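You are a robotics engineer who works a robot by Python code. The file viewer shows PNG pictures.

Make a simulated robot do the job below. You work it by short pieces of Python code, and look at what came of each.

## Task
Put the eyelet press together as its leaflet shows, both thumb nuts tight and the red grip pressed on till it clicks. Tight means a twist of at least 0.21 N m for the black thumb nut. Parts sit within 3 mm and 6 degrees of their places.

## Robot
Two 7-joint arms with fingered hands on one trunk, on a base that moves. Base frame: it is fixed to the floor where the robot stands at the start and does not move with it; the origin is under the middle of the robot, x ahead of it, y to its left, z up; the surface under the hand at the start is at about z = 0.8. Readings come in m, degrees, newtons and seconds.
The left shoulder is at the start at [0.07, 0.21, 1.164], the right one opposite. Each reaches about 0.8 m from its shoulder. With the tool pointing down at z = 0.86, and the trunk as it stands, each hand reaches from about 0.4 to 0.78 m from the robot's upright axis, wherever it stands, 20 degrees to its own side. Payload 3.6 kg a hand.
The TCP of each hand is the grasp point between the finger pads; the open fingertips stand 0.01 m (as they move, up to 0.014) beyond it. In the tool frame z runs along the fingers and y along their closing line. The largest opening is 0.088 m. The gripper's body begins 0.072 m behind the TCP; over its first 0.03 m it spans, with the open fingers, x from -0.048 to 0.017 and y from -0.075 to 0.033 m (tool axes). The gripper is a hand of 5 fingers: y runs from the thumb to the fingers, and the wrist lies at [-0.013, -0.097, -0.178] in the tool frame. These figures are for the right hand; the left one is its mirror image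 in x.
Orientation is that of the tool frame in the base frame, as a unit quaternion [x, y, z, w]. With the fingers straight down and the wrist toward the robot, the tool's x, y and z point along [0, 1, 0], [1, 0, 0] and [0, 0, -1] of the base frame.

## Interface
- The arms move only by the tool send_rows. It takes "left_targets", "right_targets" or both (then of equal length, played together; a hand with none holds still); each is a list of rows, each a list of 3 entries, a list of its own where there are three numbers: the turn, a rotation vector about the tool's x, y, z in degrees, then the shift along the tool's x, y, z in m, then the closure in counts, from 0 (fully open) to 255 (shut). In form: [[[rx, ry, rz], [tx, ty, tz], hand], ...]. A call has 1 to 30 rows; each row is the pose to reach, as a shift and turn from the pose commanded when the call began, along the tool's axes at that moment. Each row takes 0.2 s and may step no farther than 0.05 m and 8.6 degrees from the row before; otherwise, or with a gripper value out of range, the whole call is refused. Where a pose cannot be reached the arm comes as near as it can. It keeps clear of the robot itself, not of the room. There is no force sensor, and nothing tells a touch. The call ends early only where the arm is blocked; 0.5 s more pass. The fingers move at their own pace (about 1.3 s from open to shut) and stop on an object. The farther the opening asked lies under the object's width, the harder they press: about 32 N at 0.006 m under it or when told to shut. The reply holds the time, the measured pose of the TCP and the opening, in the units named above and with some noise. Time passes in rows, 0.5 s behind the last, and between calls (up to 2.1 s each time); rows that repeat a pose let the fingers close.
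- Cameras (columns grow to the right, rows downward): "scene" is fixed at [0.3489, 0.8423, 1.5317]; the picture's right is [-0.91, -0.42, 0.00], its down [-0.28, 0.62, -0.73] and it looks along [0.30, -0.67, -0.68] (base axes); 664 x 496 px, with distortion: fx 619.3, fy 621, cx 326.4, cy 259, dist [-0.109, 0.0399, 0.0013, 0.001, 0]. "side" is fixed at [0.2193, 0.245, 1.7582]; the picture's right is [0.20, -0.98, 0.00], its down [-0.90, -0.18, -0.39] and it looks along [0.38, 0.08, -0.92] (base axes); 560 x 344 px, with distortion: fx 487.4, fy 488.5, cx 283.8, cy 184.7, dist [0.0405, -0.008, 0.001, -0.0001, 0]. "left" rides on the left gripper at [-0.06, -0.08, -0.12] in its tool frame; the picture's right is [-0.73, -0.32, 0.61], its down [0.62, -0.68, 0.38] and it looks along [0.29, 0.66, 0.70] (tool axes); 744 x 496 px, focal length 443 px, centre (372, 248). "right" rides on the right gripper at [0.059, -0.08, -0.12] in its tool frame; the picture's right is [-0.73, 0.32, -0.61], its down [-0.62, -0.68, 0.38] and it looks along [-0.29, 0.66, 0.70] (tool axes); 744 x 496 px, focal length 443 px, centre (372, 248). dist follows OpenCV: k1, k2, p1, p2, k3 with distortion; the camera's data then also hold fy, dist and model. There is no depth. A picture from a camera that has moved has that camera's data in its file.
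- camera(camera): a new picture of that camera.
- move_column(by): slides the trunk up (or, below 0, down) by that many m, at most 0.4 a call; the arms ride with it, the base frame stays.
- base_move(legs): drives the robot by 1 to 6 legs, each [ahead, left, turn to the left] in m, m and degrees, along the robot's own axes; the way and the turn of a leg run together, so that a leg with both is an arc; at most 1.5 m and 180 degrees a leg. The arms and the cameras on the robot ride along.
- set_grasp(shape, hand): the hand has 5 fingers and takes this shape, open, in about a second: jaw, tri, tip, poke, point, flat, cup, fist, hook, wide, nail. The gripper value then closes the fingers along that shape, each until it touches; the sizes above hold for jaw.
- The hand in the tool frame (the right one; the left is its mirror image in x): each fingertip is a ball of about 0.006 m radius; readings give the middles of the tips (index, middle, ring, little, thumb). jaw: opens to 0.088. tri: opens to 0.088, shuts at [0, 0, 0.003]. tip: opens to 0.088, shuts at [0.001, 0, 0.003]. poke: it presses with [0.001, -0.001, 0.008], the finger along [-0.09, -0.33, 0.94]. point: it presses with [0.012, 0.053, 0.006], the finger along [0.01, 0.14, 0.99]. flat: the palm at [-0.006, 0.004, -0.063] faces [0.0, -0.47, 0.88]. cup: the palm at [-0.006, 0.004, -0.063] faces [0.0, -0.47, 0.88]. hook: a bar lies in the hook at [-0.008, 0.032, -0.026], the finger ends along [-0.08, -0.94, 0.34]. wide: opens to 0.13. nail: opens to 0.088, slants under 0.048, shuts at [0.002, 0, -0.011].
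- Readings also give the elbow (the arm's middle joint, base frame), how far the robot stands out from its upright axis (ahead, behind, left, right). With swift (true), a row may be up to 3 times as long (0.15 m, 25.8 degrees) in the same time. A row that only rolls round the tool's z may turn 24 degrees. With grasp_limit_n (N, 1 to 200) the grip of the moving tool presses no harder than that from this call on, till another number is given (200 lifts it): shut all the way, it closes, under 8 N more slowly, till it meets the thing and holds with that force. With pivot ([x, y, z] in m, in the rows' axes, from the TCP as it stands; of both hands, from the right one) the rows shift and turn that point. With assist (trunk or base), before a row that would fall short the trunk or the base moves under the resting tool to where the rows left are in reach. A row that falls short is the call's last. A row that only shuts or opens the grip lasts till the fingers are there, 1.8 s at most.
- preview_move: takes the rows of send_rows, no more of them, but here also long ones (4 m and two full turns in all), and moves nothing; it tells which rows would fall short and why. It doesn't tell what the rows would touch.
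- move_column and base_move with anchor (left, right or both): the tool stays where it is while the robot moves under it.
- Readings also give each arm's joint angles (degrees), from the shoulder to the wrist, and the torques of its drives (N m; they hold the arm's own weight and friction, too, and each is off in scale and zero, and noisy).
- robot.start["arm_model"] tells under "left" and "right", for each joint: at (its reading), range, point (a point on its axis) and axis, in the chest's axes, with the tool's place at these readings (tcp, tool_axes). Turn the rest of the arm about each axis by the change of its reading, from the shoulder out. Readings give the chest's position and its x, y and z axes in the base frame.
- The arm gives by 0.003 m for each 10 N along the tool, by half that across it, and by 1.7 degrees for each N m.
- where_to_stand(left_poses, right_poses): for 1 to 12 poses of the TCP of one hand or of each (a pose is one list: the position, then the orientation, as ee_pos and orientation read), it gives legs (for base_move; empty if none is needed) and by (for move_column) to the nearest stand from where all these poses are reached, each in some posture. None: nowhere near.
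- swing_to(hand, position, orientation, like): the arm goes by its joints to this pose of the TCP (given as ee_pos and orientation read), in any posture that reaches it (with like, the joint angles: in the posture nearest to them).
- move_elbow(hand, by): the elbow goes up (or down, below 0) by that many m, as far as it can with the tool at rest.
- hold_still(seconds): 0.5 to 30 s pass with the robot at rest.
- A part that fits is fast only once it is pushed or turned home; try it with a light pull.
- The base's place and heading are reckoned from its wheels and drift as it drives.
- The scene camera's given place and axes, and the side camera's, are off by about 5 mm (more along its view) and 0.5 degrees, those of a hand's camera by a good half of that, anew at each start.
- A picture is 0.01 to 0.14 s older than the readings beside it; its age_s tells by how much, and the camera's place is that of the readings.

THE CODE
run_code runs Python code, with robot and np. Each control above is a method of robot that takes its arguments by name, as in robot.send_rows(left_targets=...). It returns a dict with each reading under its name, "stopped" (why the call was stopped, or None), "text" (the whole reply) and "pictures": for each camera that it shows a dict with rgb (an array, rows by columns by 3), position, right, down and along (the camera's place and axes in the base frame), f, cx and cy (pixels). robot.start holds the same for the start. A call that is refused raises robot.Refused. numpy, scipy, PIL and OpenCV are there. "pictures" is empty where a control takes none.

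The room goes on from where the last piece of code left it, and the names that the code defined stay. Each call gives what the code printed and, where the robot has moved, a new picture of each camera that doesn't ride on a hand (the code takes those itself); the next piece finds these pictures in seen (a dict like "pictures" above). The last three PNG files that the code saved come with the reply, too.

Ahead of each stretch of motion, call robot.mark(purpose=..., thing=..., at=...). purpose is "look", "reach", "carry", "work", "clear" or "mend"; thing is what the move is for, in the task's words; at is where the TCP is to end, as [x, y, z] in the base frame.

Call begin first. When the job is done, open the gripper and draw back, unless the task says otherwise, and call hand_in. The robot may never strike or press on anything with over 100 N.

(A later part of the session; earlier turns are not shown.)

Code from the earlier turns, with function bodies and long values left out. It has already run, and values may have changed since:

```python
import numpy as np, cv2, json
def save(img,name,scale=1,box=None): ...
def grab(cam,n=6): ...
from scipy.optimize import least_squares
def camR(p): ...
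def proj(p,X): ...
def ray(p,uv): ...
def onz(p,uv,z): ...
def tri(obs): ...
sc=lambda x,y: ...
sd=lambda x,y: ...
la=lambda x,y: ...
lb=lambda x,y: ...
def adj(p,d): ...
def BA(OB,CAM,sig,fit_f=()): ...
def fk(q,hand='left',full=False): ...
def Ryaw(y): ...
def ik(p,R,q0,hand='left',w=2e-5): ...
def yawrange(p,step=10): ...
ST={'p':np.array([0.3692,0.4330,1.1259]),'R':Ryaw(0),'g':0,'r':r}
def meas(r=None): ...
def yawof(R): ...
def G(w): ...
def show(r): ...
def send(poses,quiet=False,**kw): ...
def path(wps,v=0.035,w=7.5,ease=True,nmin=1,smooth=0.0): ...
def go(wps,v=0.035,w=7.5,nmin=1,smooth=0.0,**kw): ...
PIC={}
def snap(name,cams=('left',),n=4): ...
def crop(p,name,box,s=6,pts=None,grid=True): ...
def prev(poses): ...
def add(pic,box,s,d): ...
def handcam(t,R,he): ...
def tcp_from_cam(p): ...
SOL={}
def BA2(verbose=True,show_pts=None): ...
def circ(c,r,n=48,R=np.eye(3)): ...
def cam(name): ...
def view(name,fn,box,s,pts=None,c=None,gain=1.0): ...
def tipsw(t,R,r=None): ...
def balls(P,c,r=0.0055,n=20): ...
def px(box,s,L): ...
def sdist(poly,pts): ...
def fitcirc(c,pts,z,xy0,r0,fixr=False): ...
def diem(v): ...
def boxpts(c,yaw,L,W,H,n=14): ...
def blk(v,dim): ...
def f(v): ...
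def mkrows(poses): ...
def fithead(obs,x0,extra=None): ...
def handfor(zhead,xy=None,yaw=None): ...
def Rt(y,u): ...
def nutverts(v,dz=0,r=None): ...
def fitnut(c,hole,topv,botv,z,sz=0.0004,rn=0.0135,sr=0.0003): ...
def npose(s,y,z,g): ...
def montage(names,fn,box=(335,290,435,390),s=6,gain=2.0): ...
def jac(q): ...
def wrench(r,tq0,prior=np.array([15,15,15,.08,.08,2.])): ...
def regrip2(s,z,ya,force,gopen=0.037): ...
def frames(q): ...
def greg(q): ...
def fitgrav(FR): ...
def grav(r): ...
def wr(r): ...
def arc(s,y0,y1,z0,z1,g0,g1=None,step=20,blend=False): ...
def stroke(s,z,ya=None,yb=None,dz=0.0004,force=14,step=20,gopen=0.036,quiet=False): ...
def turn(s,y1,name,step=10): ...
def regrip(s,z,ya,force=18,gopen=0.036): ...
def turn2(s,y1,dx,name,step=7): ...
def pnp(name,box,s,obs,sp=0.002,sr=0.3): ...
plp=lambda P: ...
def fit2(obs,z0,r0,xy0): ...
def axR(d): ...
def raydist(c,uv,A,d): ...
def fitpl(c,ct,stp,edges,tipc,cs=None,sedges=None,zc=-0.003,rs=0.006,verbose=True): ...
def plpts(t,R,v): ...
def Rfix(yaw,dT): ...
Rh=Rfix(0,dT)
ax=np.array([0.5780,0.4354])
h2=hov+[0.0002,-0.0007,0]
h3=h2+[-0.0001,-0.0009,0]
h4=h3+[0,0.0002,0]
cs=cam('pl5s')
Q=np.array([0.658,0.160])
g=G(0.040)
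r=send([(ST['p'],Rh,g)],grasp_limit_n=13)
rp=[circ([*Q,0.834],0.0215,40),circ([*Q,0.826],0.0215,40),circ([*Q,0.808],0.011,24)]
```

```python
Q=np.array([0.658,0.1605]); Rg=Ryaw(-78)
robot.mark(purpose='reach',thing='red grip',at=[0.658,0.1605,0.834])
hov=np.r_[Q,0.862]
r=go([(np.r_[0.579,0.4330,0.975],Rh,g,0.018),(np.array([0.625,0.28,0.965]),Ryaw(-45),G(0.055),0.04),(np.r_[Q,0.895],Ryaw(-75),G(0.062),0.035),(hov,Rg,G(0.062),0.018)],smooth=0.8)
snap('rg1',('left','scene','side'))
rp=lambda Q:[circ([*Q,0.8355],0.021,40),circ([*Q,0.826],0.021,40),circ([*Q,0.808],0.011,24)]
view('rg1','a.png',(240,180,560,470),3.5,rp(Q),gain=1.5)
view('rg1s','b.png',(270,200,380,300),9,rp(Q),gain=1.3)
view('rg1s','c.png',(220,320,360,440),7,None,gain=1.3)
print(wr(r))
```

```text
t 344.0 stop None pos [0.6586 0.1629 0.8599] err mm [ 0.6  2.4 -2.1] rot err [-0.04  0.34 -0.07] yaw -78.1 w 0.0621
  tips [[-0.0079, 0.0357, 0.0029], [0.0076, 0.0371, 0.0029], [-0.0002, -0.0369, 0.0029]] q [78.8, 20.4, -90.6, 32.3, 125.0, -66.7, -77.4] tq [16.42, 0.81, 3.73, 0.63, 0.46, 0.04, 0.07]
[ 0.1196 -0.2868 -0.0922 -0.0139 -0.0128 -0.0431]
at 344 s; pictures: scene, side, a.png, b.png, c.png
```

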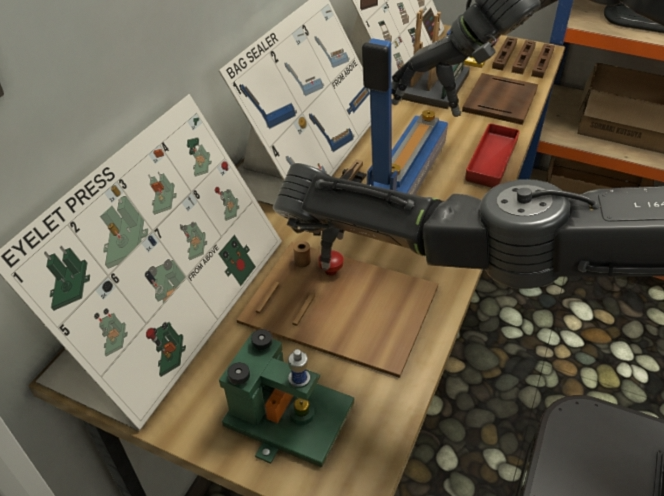

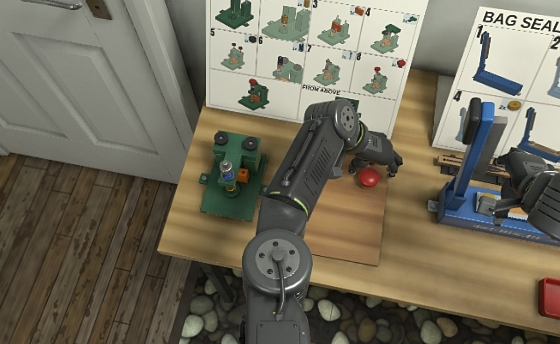

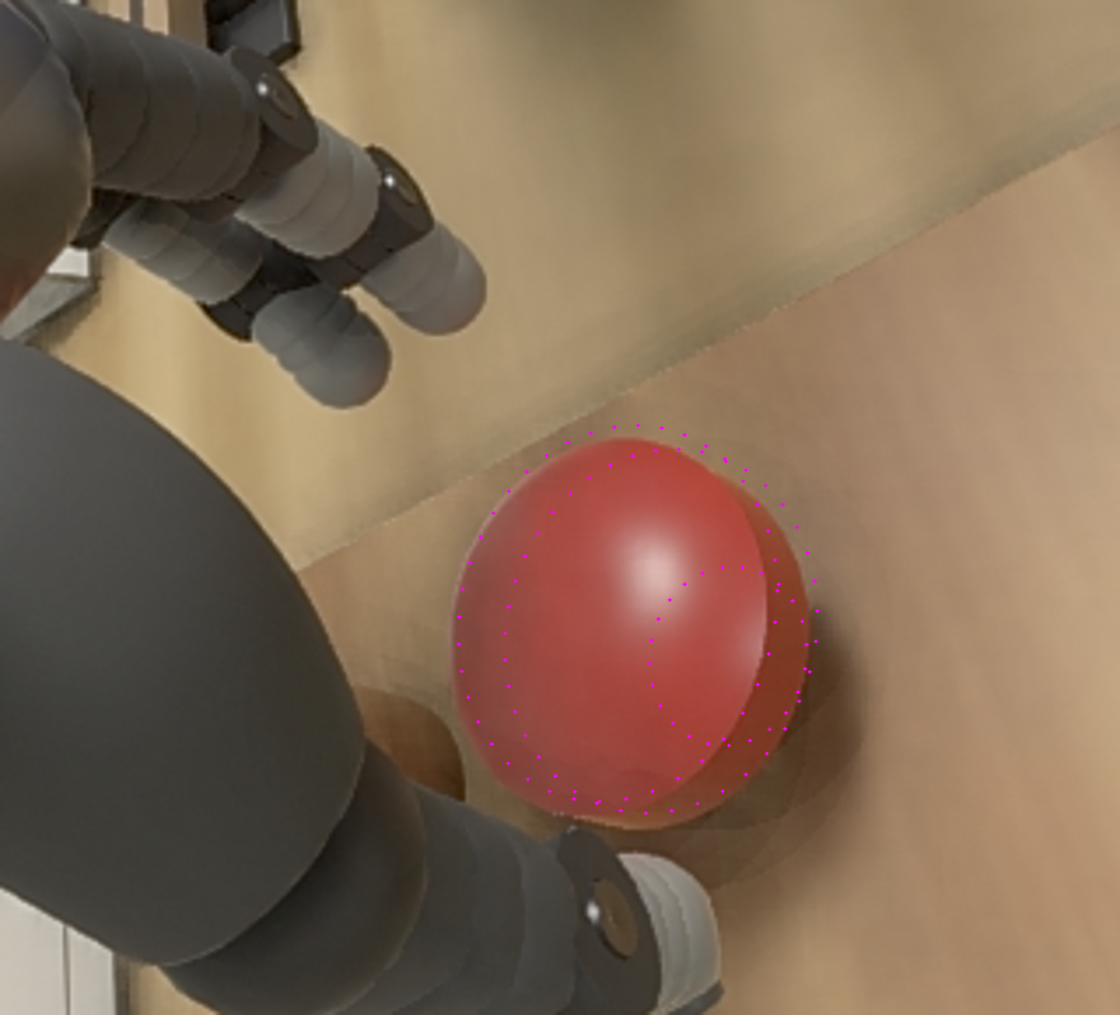

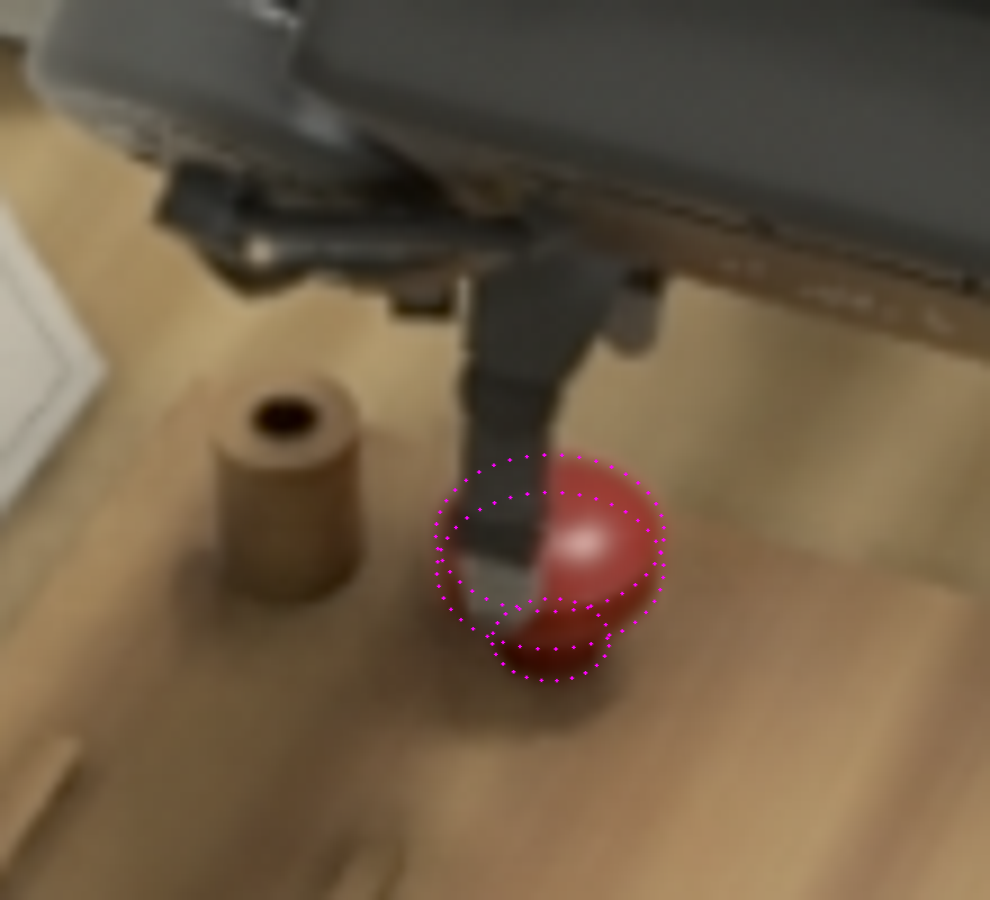

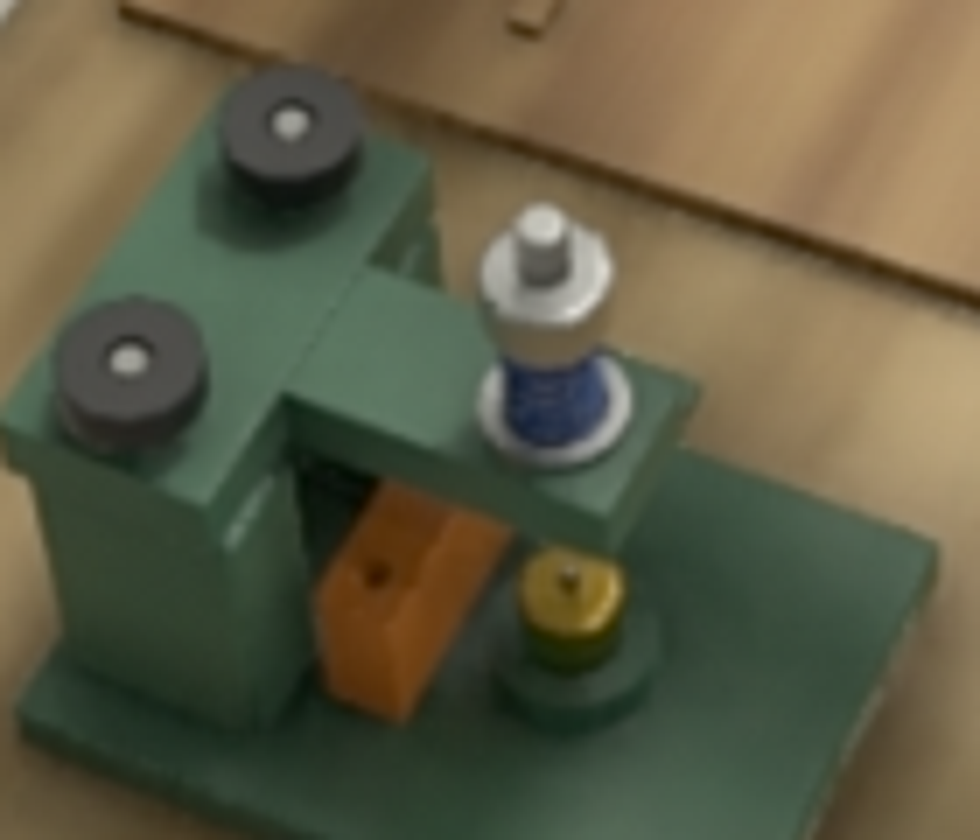

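```python
b=(240,180,560,470)
rt1=px(b,3.5,[(452,630),(462,565),(495,505),(545,460),(625,437),(690,455),(740,505),(767,595),(755,680),(715,752),(660,802),(590,817),(520,790),(470,720)])
rb1=px(b,3.5,[(760,502),(795,560),(809,630),(795,710),(755,775),(700,817),(640,830)])
b=(630,40,744,150)
rtA=px(b,9,[(152,515),(180,415),(260,315),(400,215),(540,165),(680,152),(800,180),(890,240),(928,330),(900,440),(820,530),(700,620),(560,675),(420,693),(280,675),(185,610)])
rbA=px(b,9,[(200,680),(290,755),(420,785),(560,770),(700,725),(820,645),(900,545)])
rtX=px((0,0,744,496),2,[(1055,800),(1075,722),(1130,670),(1205,653),(1290,675),(1360,728),(1398,800),(1395,880),(1350,952),(1270,983),(1180,965),(1100,905)])
c1=cam('rg1')
print('top',fit2([(c1,rt1),(cam('A'),rtA),(cam('X'),rtX)],0.835,0.021,Q))
print('top',fit2([(cam('A'),rtA),(cam('X'),rtX)],0.835,0.021,Q))
print('bot',fit2([(c1,rb1),(cam('A'),rbA)],0.826,0.021,Q))
for z in [0.834,0.835,0.836,0.837]: print(z,fitcirc(c1,rt1,z,Q,0.021),fitcirc(cam('A'),rtA,z,Q,0.021),fitcirc(cam('X'),rtX,z,Q,0.021))
for z in [0.824,0.825,0.826,0.827]: print(z,fitcirc(c1,rb1,z,Q,0.021,True),fitcirc(cam('A'),rbA,z,Q,0.021,True))
```

```text
top (array([0.6586, 0.1611, 0.8358, 0.0209]), np.float64(2.49))
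top (array([0.6584, 0.161 , 0.836 , 0.0208]), np.float64(1.39))
bot (array([0.6611, 0.1601, 0.8225, 0.0214]), np.float64(2.09))
0.834 (array([0.6603, 0.1607, 0.0213]), np.float64(1.73)) (array([0.6597, 0.16  , 0.0211]), np.float64(0.7)) (array([0.6588, 0.1613, 0.0211]), np.float64(1.35))
0.835 (array([0.6597, 0.1612, 0.0211]), np.float64(1.73)) (array([0.659 , 0.1605, 0.021 ]), np.float64(0.7)) (array([0.6586, 0.1611, 0.0209]), np.float64(1.34))
0.836 (array([0.6592, 0.1616, 0.021 ]), np.float64(1.73)) (array([0.6583, 0.1609, 0.0209]), np.float64(0.7)) (array([0.6584, 0.161 , 0.0208]), np.float64(1.35))
0.837 (array([0.6586, 0.1621, 0.0208]), np.float64(1.73)) (array([0.6576, 0.1614, 0.0208]), np.float64(0.7)) (array([0.6582, 0.1608, 0.0206]), np.float64(1.35))
0.824 (array([0.6603, 0.1613, 0.021 ]), np.float64(0.68)) (array([0.6594, 0.1602, 0.021 ]), np.float64(0.25))
0.825 (array([0.6599, 0.1616, 0.021 ]), np.float64(0.5)) (array([0.6589, 0.1606, 0.021 ]), np.float64(0.31))
0.826 (array([0.6595, 0.1619, 0.021 ]), np.float64(0.34)) (array([0.6583, 0.161 , 0.021 ]), np.float64(0.38))
0.827 (array([0.6591, 0.1622, 0.021 ]), np.float64(0.38)) (array([0.6577, 0.1614, 0.021 ]), np.float64(0.45))
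at 344 s; pictures: none, as the robot has not moved
```

```python
Q=np.array([0.6593,0.1617])
gp=np.array([0.6588,0.1602,0.8358])
rows=path([(gp,Rg,G(0.052))],v=0.011)+[(gp,Rg,G(0.052))]
r=send(rows,grasp_limit_n=20)
snap('rg2')
rp=lambda Q:[circ([*Q,0.836],0.021,40),circ([*Q,0.826],0.021,40),circ([*Q,0.808],0.011,24)]
view('rg2','a.png',(240,180,560,470),3.5,rp(Q),gain=1.5)
print(wr(r)); print(tipsw(*meas()))
```

```text
t 346.2 stop None pos [0.6569 0.1599 0.837 ] err mm [-1.9 -0.3  1.2] rot err [-0.04  0.34 -0.07] yaw -78.1 w 0.0515
  tips [[-0.007, 0.032, 0.0035], [0.0068, 0.0319, 0.0043], [0.0001, -0.032, 0.0026]] q [76.3, 17.6, -89.3, 26.7, 124.8, -66.8, -80.9] tq [17.28, 0.77, 3.06, 0.67, 0.48, 0.09, 0.13]
[ 0.3264 -0.2312  0.3114  0.0191 -0.0058  0.0304]
[[0.6566 0.1271 0.8335]
 [0.6701 0.1301 0.8326]
 [0.6504 0.1912 0.8344]]
at 346 s; pictures: scene, side, a.png
```

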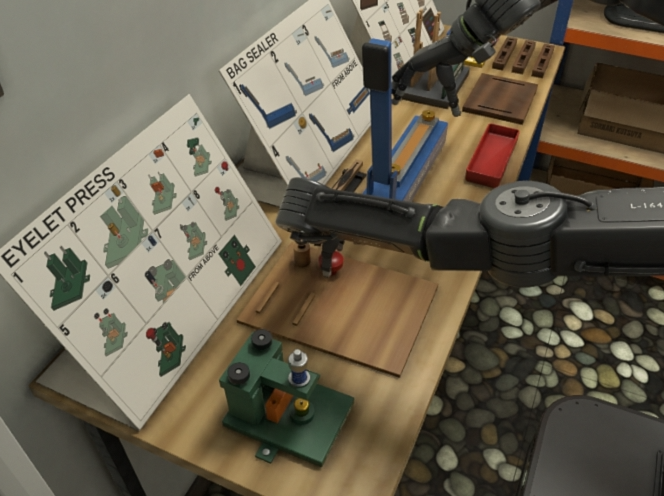

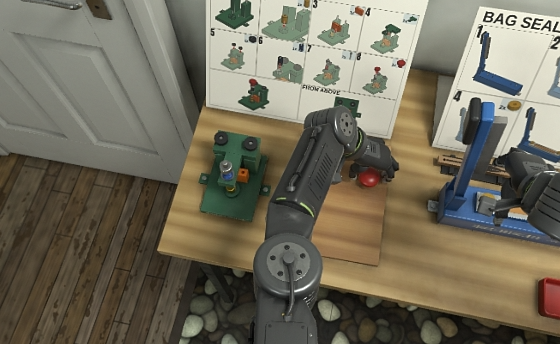

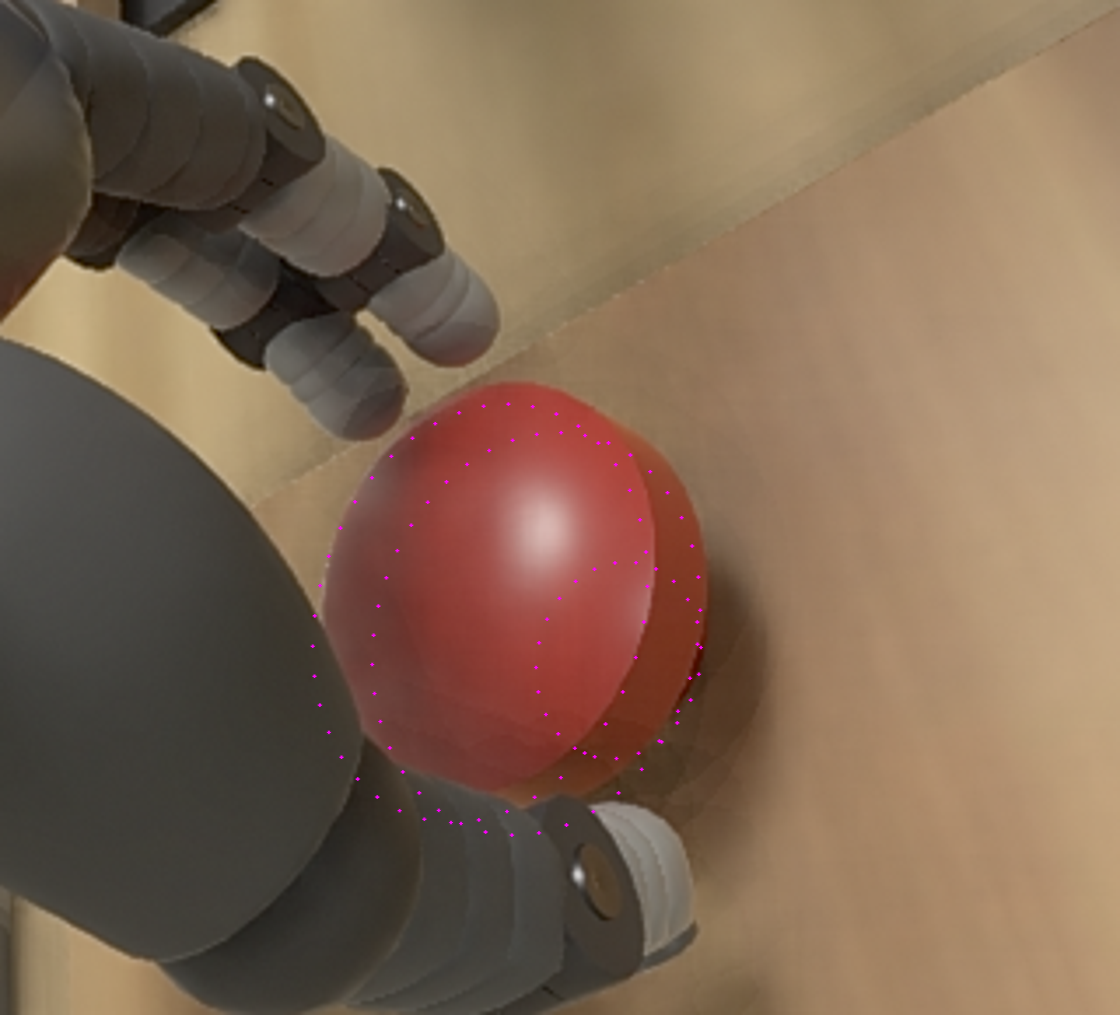

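```python
b=(240,180,560,470)
rt2=px(b,3.5,[(324,590),(340,520),(380,455),(440,405),(515,381),(580,398),(630,450),(654,535),(642,635),(600,715),(545,768)])
rb2=px(b,3.5,[(655,448),(692,505),(708,580),(698,660),(665,730),(610,785)])
c2=cam('rg2'); t,R=c2['tcp']
for z in [0.835,0.836,0.837]:
    f,e=fitcirc(c2,rt2,z,Q,0.021); print(z,f,e,np.round(R.T@(np.r_[f[:2],z]-t)*1000,1))
for z in [0.826]:
    f,e=fitcirc(c2,rb2,z,Q,0.021,True); print(z,f,e,np.round(R.T@(np.r_[f[:2],z]-t)*1000,1))
view('rg2','a.png',(240,180,560,470),3.5,balls(tipsw(t,R),c2),gain=1.5)
```

```text
0.835 [0.6584 0.1591 0.0212] 0.51 [1.4 1.2 2. ]
0.836 [0.6578 0.1596 0.021 ] 0.51 [0.8 0.5 1. ]
0.837 [0.6572 0.1601 0.0208] 0.51 [ 0.3 -0.1 -0. ]
0.826 [0.6578 0.1601 0.021 ] 0.32 [ 1. -0. 11.]
at 346 s; pictures: a.png
```

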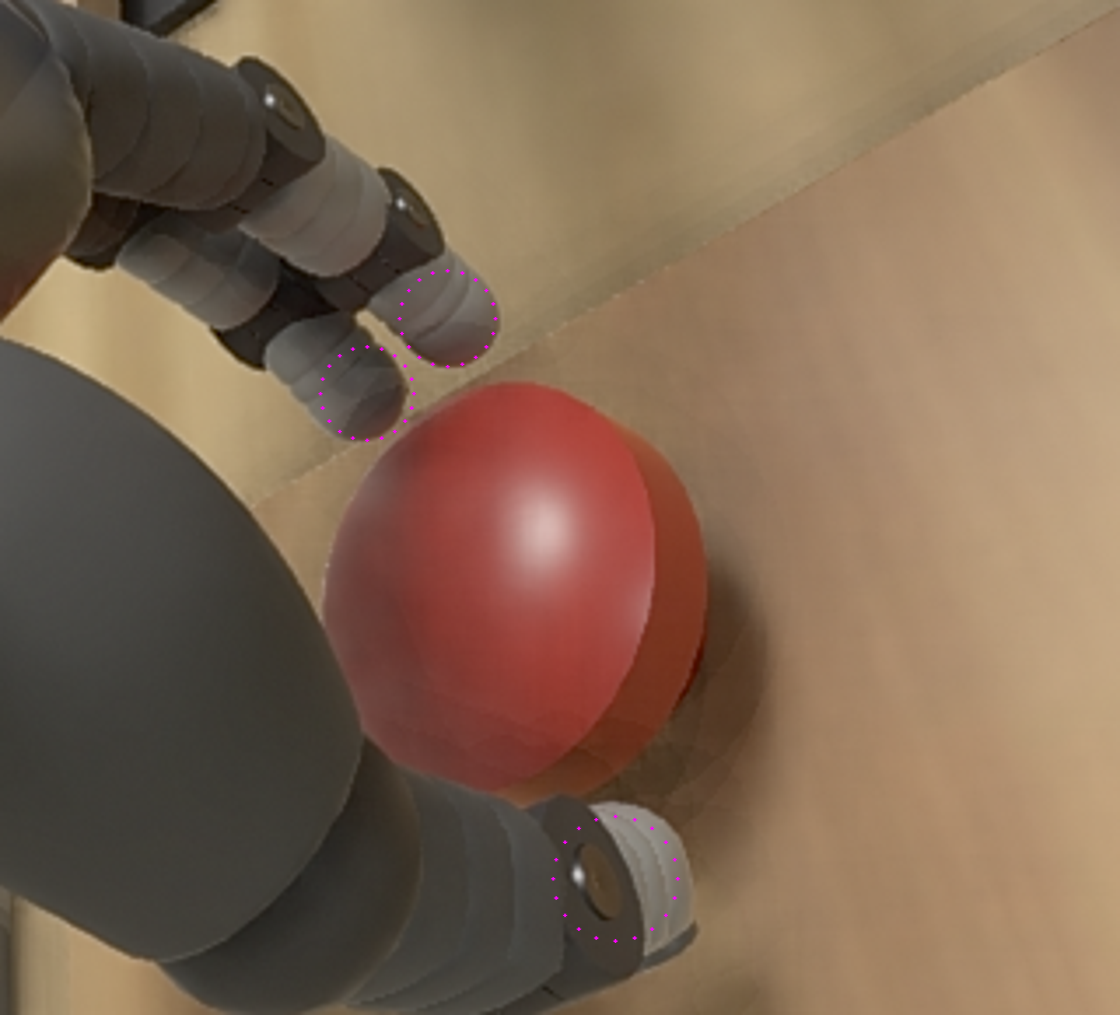

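```python
gp=gp+[0.0004,0,-0.0016]
r=send([(gp,Rg,G(0.048)),(gp,Rg,255)],grasp_limit_n=20)
snap('rg3',('left','scene'))
c3=cam('rg3'); t,R=c3['tcp']
view('rg3','a.png',(240,180,560,470),3.5,None,gain=1.5)
print(wr(r))
```

```text
t 347.6 stop None pos [0.6599 0.161  0.8347] err mm [0.7 0.8 0.5] rot err [-0.04  0.34 -0.07] yaw -78.1 w 0.0346
  tips [[-0.0087, 0.0235, 0.0027], [0.0067, 0.0238, 0.0028], [-0.0001, -0.0238, 0.0014]] q [76.1, 16.3, -89.0, 24.0, 125.0, -67.4, -82.2] tq [16.9, 0.68, 2.95, 0.5, 0.51, 0.01, 0.09]
[ 0.1624 -0.0905  0.2932 -0.0241 -0.0073 -0.0181]
at 348 s; pictures: scene, side, a.png
```

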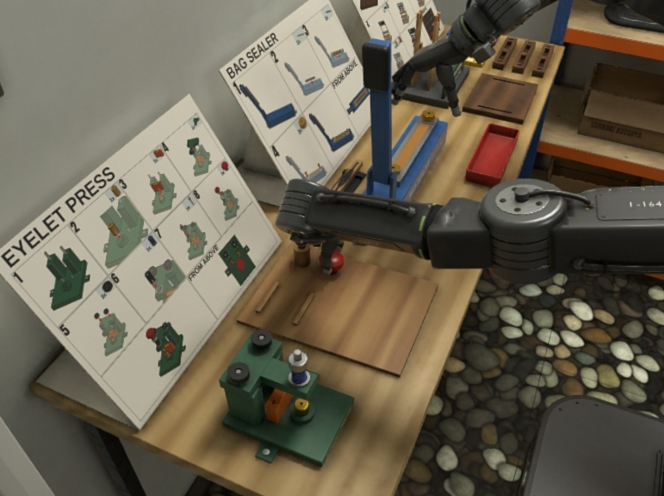

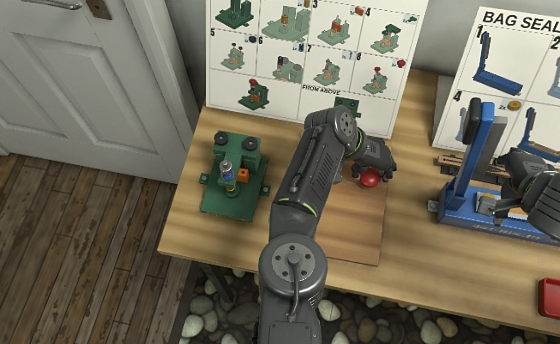

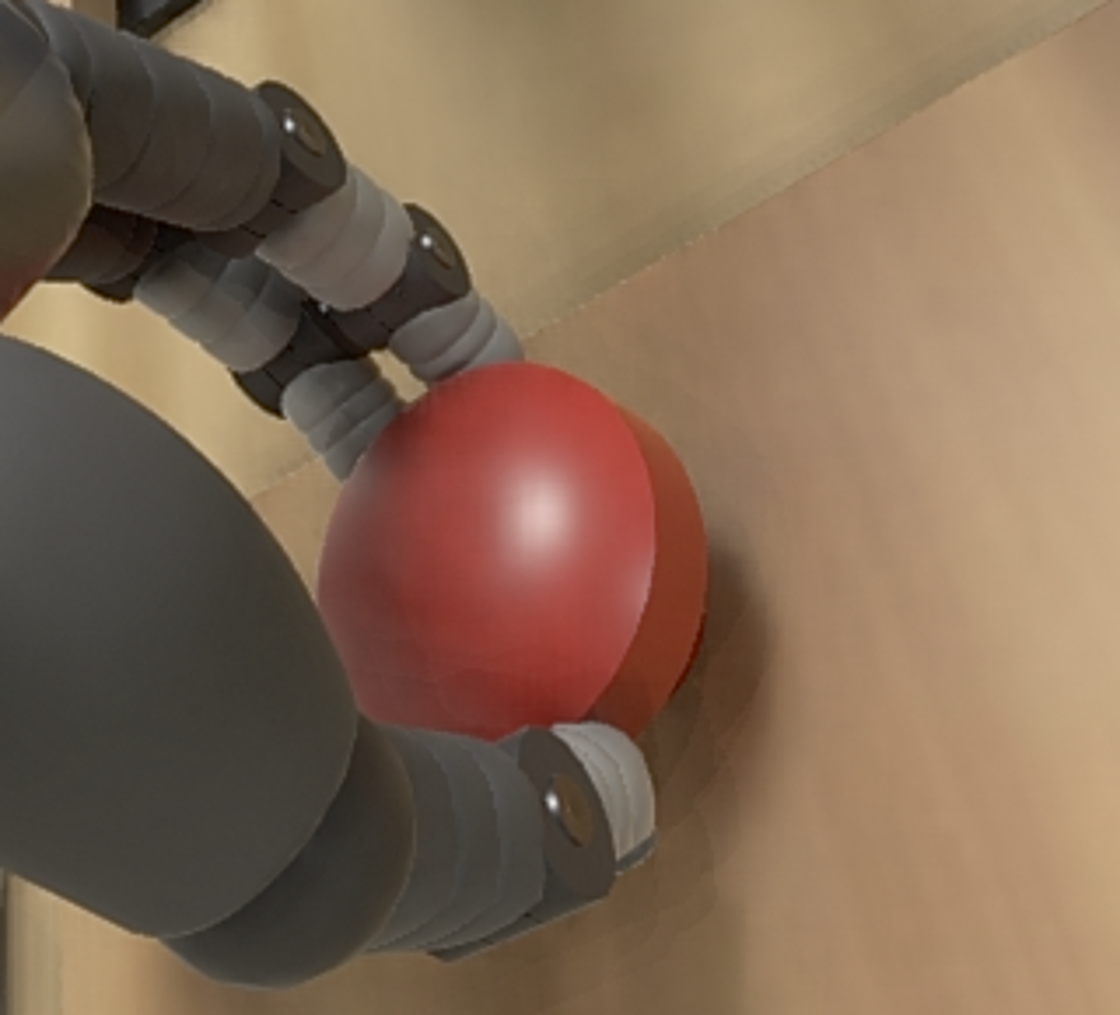

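```python
view('pl9','a.png',(330,170,660,496),3.2,[SOL['X'][k][None] for k in ['sR','scrL','scrR','so1','studRt','tab1']],gain=1.5)
view('pl9','b.png',(320,290,470,420),7,None,gain=1.5)
b=(240,180,560,470)
rt3=px(b,3.5,[(318,590),(332,510),(375,440),(440,382),(515,361),(580,378),(630,430),(654,515),(645,610),(610,690),(585,718)])
rb3=px(b,3.5,[(655,428),(692,485),(708,560),(700,640),(668,705)])
def fitcap(c,rt,rb,z0=-0.001,tilt=2.0):
    t,R=c['tcp']
    def f(v):
        A=t+R@v[:3]; d=R@np.array([v[3],v[4],1.]); d/=np.linalg.norm(d); Qm=axR(d)
        return np.r_[sdist(proj(c,circ(A,0.021,160,Qm)),rt)/0.4,sdist(proj(c,circ(A+d*0.010,0.021,160,Qm)),rb)/0.4,(v[2]-z0)/0.001,np.degrees(v[3:5])/tilt]
    so=least_squares(f,[0,0,z0,0,0],x_scale=0.001); v=so.x; sd=np.sqrt(np.diag(np.linalg.inv(so.jac.T@so.jac)))
    print('A',np.round(v[:3]*1000,2),'tilt',np.round(np.degrees(v[3:]),2),'sd',np.round(sd[:3]*1000,2),np.round(np.degrees(sd[3:]),2),'foot',np.round((v[:3]+0.028*np.array([v[3],v[4],1]))*1000,2),np.round(np.abs(so.fun).max(),2)); return v
fitcap(c2,rt2,rb2,0.001); vc=fitcap(c3,rt3,rb3)
```

```text
A [ 0.37 -0.45 -0.31] tilt [ 0.35 -0.97] sd [0.17 0.27 0.43] [0.4  0.43] foot [ 0.54 -0.92 27.69] 1.63
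A [-1.09  0.36 -1.82] tilt [0.17 0.59] sd [0.19 0.34 0.51] [0.42 0.45] foot [-1.01  0.65 26.18] 1.63
at 348 s; pictures: a.png, b.png
```

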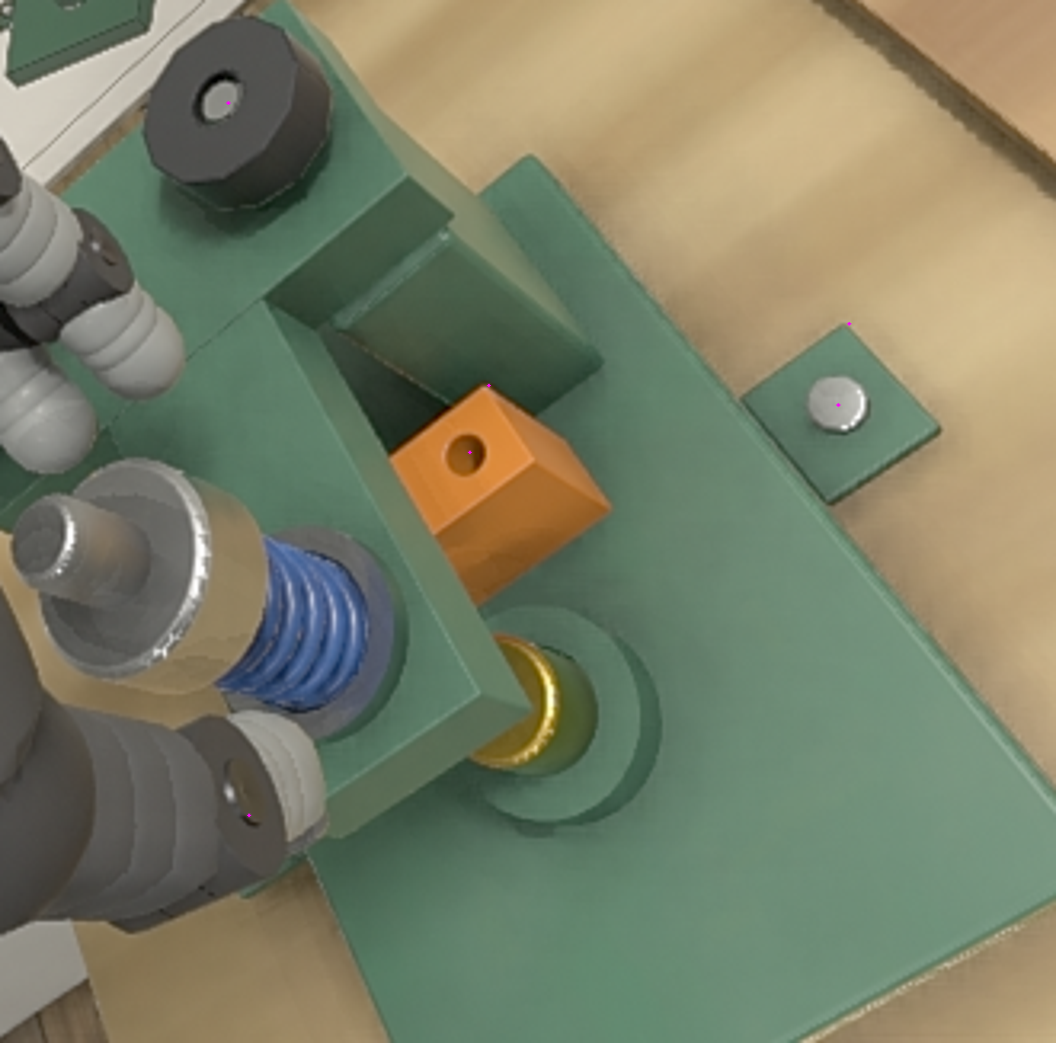

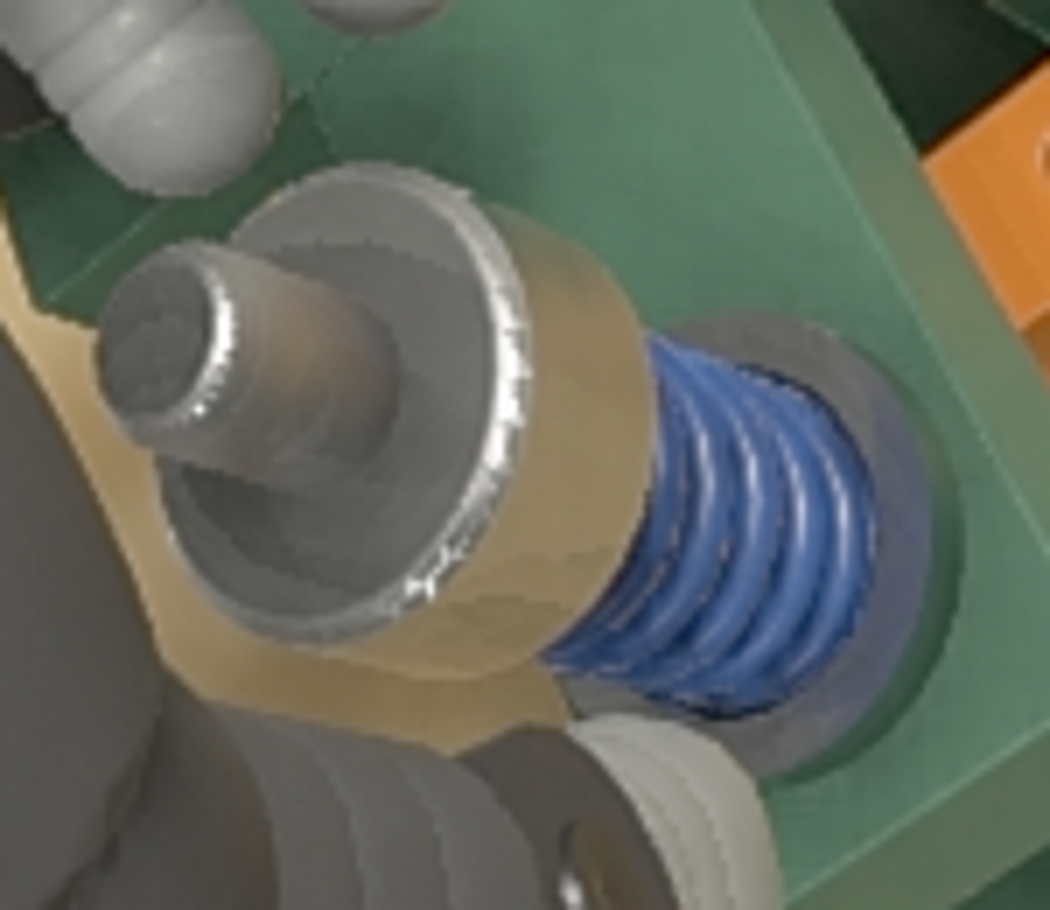

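```python
c9=pnp('pl9',(330,170,660,496),3.2,{'studRt':(221,100),'sR':(465,454),'so1':(486,385),'scrR':(836,403),'tab1':(845,324)})
SOL['C']['pl9']=c9
b=(320,290,470,420)
ct9=px(b,7,[(232,238),(290,182),(370,161),(450,182),(510,255),(532,360),(520,465),(470,565),(400,625),(320,646),(240,625),(180,555),(157,470)])
st9=px(b,7,[(97,355),(115,292),(160,248),(205,243),(238,300),(230,375),(190,428),(150,440),(112,410)])
rg9=px(b,7,[(690,325),(760,310),(830,335),(890,400),(925,490),(925,590),(890,680),(830,750),(770,778)])
print('ring',fitcirc(c9,rg9,0.8985,ax,0.0136))
for z in [0.933,0.934,0.935]: print(z,fitcirc(c9,ct9,z,ax,0.0118),fitcirc(c9,st9,z+0.0126,ax,0.0046))
cs=cam('rg1s'); bs=(220,320,360,440)
cts=px(bs,7,[(481,275),(492,245),(600,240),(613,270),(595,308),(548,325),(500,308)])
for z in [0.933,0.934,0.935]: print(z,fitcirc(cs,cts,z,ax,0.0118),onz(cs,px(bs,7,[(541,225)])[0],z+0.0126))
print(fit2([(c9,ct9),(cs,cts)],0.934,0.0118,ax))
```

```text
d mm [ 0.27 -0.23 -1.47] deg [-0.02  0.   -0.08] res [[0.3, 0.4], [0.1, -0.5], [-0.5, 0.0], [-0.2, 0.4], [0.4, -0.3]] sd [0.73 0.46 0.77]
ring (array([0.5777, 0.4355, 0.0134]), np.float64(0.54))
0.933 (array([0.5796, 0.436 , 0.0121]), np.float64(0.6)) (array([0.5799, 0.4362, 0.0046]), np.float64(0.61))
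0.934 (array([0.5789, 0.4354, 0.012 ]), np.float64(0.6)) (array([0.5792, 0.4356, 0.0046]), np.float64(0.61))
0.935 (array([0.5783, 0.4349, 0.0119]), np.float64(0.6)) (array([0.5785, 0.435 , 0.0045]), np.float64(0.61))
0.933 (array([0.5788, 0.4329, 0.0115]), np.float64(0.22)) [0.5794 0.4329 0.9456]
0.934 (array([0.5784, 0.4336, 0.0114]), np.float64(0.22)) [0.579  0.4336 0.9466]
0.935 (array([0.578 , 0.4343, 0.0114]), np.float64(0.22)) [0.5786 0.4343 0.9476]
(array([0.5778, 0.4345, 0.9357, 0.0118]), np.float64(0.66))
at 348 s; pictures: none, as the robot has not moved
```

```python
robot.mark(purpose='carry',thing='red grip',at=[0.578,0.4357,0.962])
stub=np.array([0.5783,0.4347,0.9478])
R0=Ryaw(0)
hov=np.array([0.5777,0.4355,0.9822])
r=go([(gp+[0,0,0.045],Ryaw(-76),255,0.018),(np.array([0.62,0.29,0.985]),Ryaw(-33),255,0.036),(hov+[0,0,0.016],Ryaw(-1),255,0.033),(hov,R0,255,0.01)],smooth=0.9)
snap('rg4',('left','scene','side'))
t,R=PIC['rg4']['tcp']
def cappts(t,R,v):
    A=t+R@v[:3]; d=R@np.array([v[3],v[4],1.]); d/=np.linalg.norm(d); Qm=axR(d)
    return [circ(A,0.021,40,Qm),circ(A+d*0.01,0.021,40,Qm),circ(A+d*0.028,0.011,24,Qm)]
plq=[circ(stub,0.005,14),circ(stub-[0,0,0.0125],0.0118,24),circ([0.5777,0.4352,0.8985],0.0136,24)]
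view('rg4','a.png',(310,260,570,460),4.3,cappts(t,R,vc)+plq,gain=1.5)
view('rg4s','b.png',(255,295,345,405),9,cappts(t,R,vc)+plq,gain=1.3)
view('rg4','c.png',(420,170,744,496),3.2,[SOL['X'][k][None] for k in ['sR','scrL','scrR','so1','studRt','studLt','tab1']],gain=1.5)
print(wr(r))
```

```text
t 352.0 stop None pos [0.5758 0.436  0.981 ] err mm [-1.9  0.5 -1.2] rot err [-0.16  0.16 -0.32] yaw -0.3 w 0.0311
  tips [[-0.0073, 0.0233, 0.003], [0.0074, 0.0235, 0.0025], [-0.0001, -0.0238, 0.0014]] q [113.4, 71.2, -119.2, 88.1, 86.1, -47.9, 19.3] tq [9.99, -5.05, 6.5, -0.84, -0.12, 0.52, 0.14]
[ 0.5    -0.0391  0.1576 -0.0043  0.0255  0.0306]
at 352 s; pictures: scene, side, a.png, b.png, c.png
```

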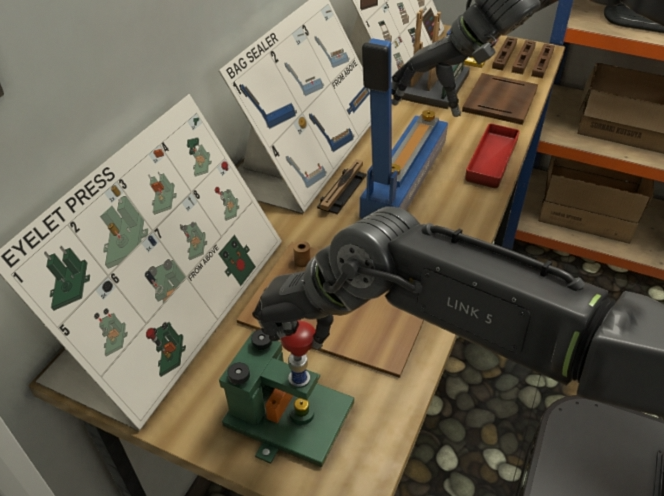

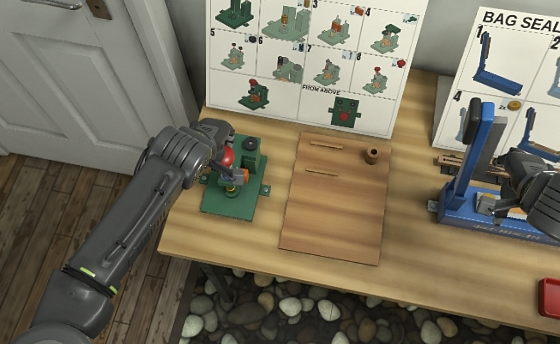

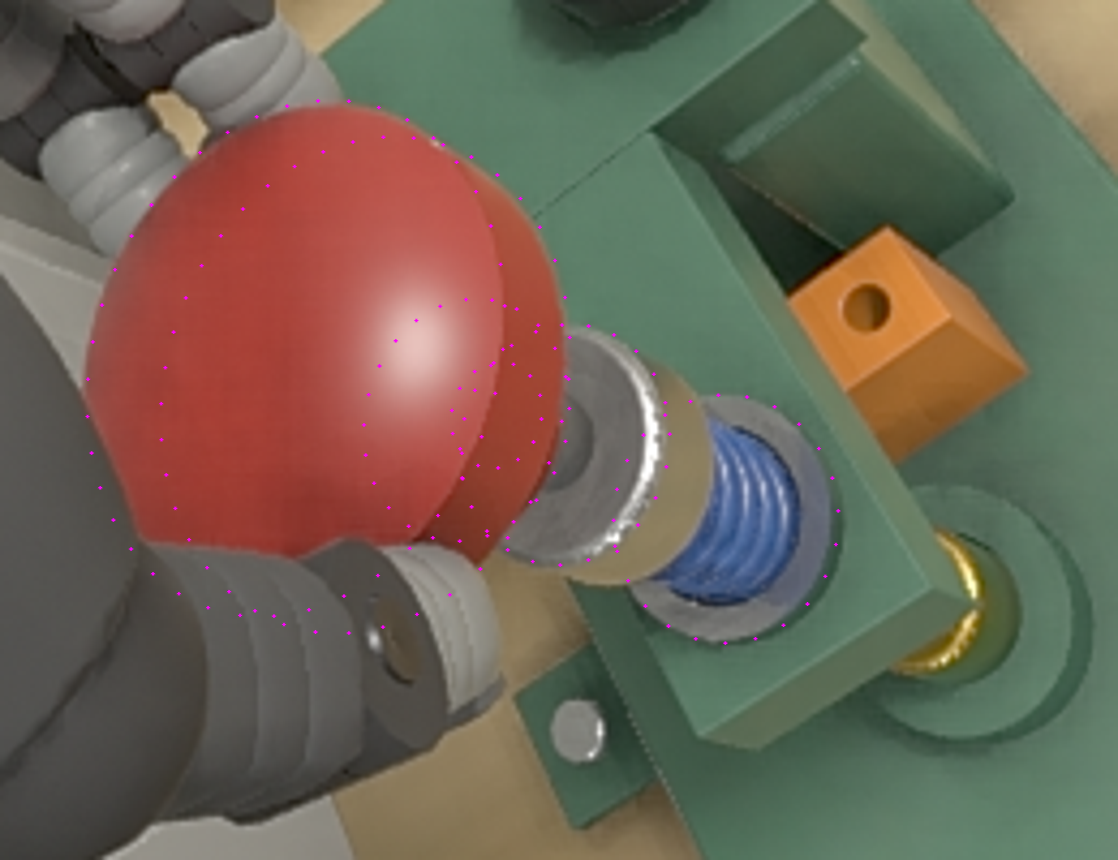

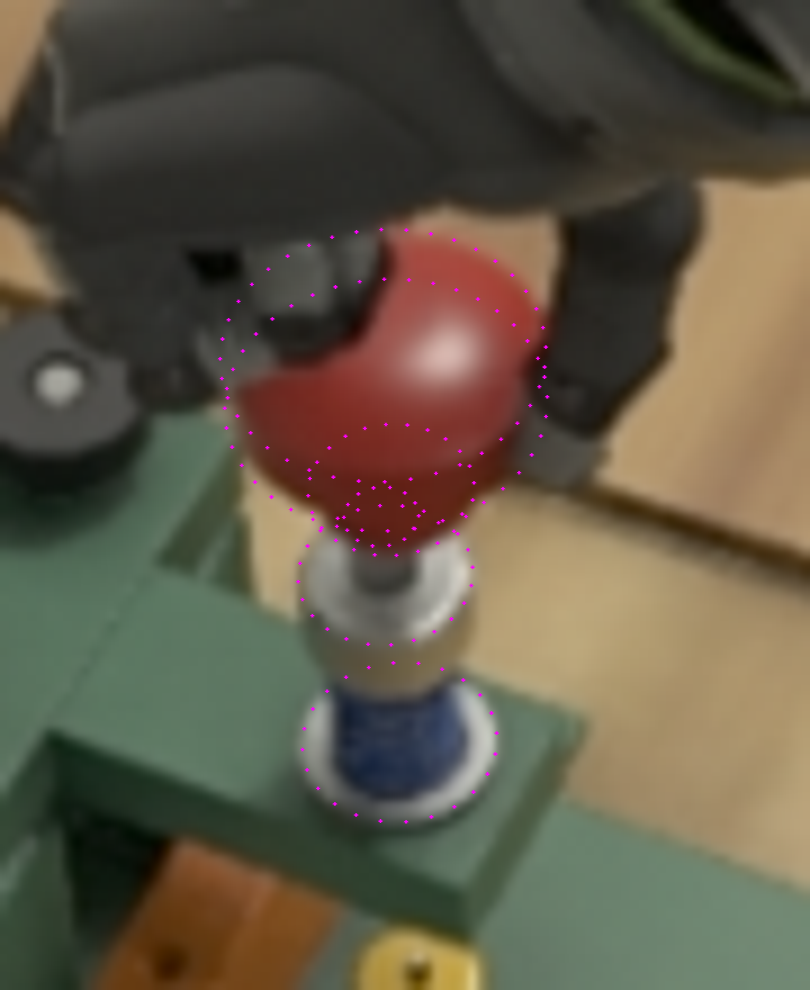

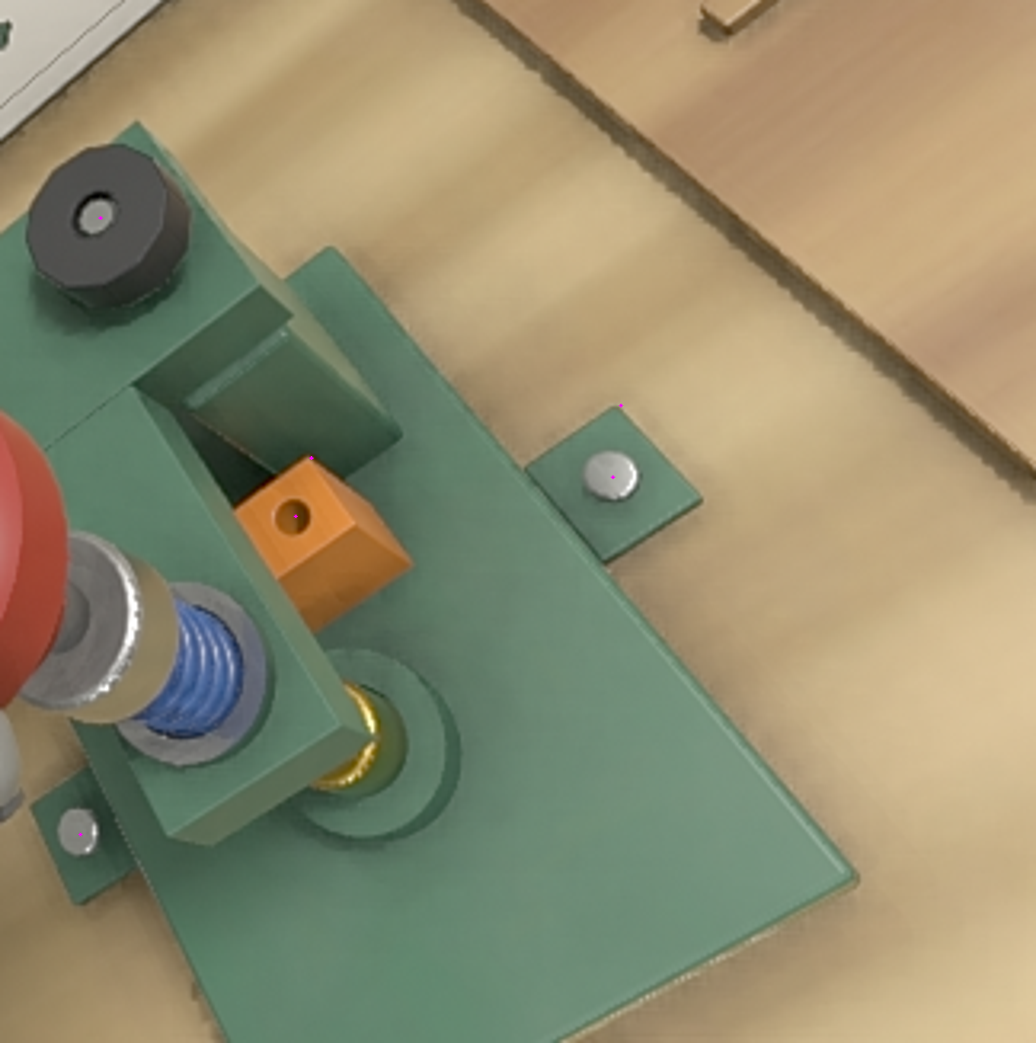

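```python
c4=pnp('rg4',(420,170,744,496),3.2,{'studRt':(96,214),'sR':(291,517),'so1':(309,456),'scrR':(611,475),'scrL':(78,831),'tab1':(617,405)})
SOL['C']['rg4']=c4
b=(310,260,570,460)
rt4=px(b,4.3,[(86,375),(100,295),(150,205),(235,130),(335,102),(410,122),(472,188),(503,290),(493,400),(455,492),(415,542)])
rb4=px(b,4.3,[(500,182),(545,250),(567,340),(558,440),(520,520),(485,562)])
vc=fitcap(c4,rt4,rb4,-0.0018)
t,R=c4['tcp']; foot=t+R@(vc[:3]+0.028*np.array([vc[3],vc[4],1])); print('t',t,'foot',foot,'d',R@np.array([vc[3],vc[4],1]))
ct=px(b,4.3,[(570,326),(615,338),(650,378),(664,435),(653,495),(622,542),(575,565),(530,562),(505,548)])
sb=px(b,4.3,[(570,397),(590,420),(593,452),(577,480),(552,491)])
for z in [0.9345,0.9353,0.936]: print(z,fitcirc(c4,ct,z,ax,0.0118,True),fitcirc(c4,sb,z+0.0005,ax,0.005,True))
view('rg4s','b.png',(275,315,325,385),14,None,gain=1.5)
```

```text
d mm [-0.51 -0.37 -0.64] deg [ 0.03 -0.01  0.1 ] res [[0.2, 0.5], [0.4, -0.8], [-0.3, 0.0], [-0.3, 0.2], [-0.3, 0.4], [0.3, -0.3]] sd [0.84 0.55 0.8 ]
A [-0.88  0.36 -1.84] tilt [1.01 0.62] sd [0.17 0.29 0.44] [0.41 0.44] foot [-0.39  0.67 26.16] 1.51
t [0.5753 0.4356 0.9804] foot [0.5759 0.4352 0.9542] d [ 0.0084  0.0152 -1.0001]
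0.9345 (array([0.578 , 0.4348, 0.0118]), np.float64(0.62)) (array([0.5784, 0.4354, 0.005 ]), np.float64(0.36))
0.9353 (array([0.5776, 0.4345, 0.0118]), np.float64(0.77)) (array([0.578 , 0.4351, 0.005 ]), np.float64(0.4))
0.936 (array([0.5773, 0.4343, 0.0118]), np.float64(0.9)) (array([0.5777, 0.4349, 0.005 ]), np.float64(0.43))
at 352 s; pictures: b.png
```

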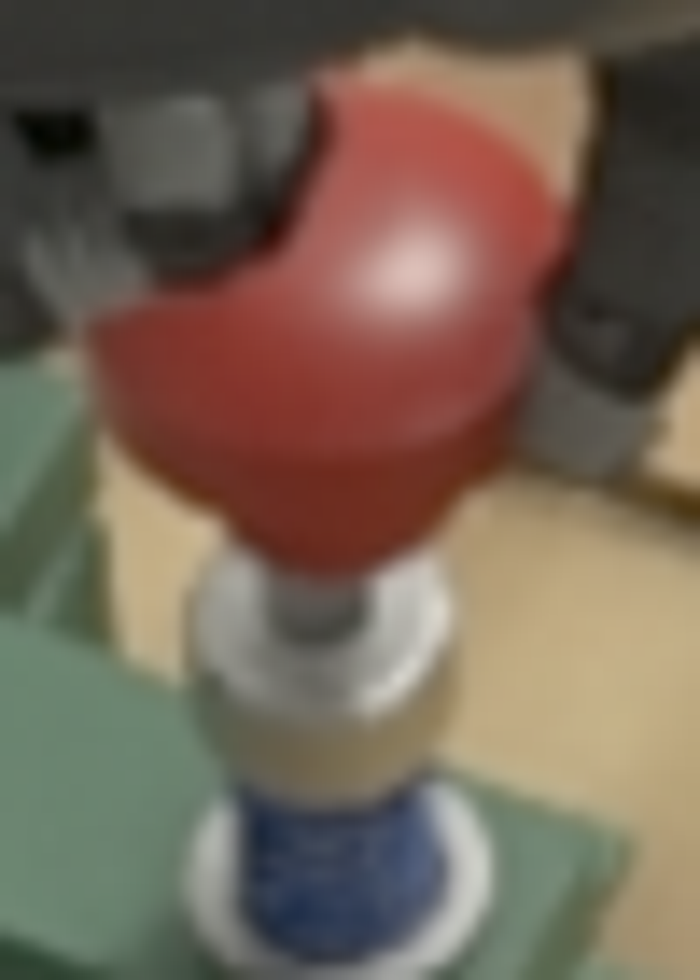

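```python
h2=hov+[0.0018,-0.0005,0]
r=send([(h2-[0,0,dz],R0,255) for dz in [0.0015,0.0035,0.0055,0.0075,0.0095,0.0115]])
snap('rg5',('left','scene'))
view('rg5','a.png',b,4.3,None,gain=1.5)
view('rg5s','b.png',(275,315,325,395),12,None,gain=1.5)
print(wr(r))
```

```text
t 353.7 stop None pos [0.5789 0.4362 0.9695] err mm [-0.6  1.2 -1.2] rot err [-0.16  0.16 -0.32] yaw -0.3 w 0.0311
  tips [[-0.0073, 0.0233, 0.003], [0.0074, 0.0235, 0.0025], [-0.0001, -0.0238, 0.0014]] q [111.6, 70.5, -119.3, 87.2, 85.9, -46.1, 19.4] tq [10.12, -3.76, 6.41, -0.93, -0.11, 0.55, 0.05]
[ 0.2657  0.4472  0.1565 -0.0681 -0.0049 -0.1003]
at 354 s; pictures: scene, side, a.png, b.png
```

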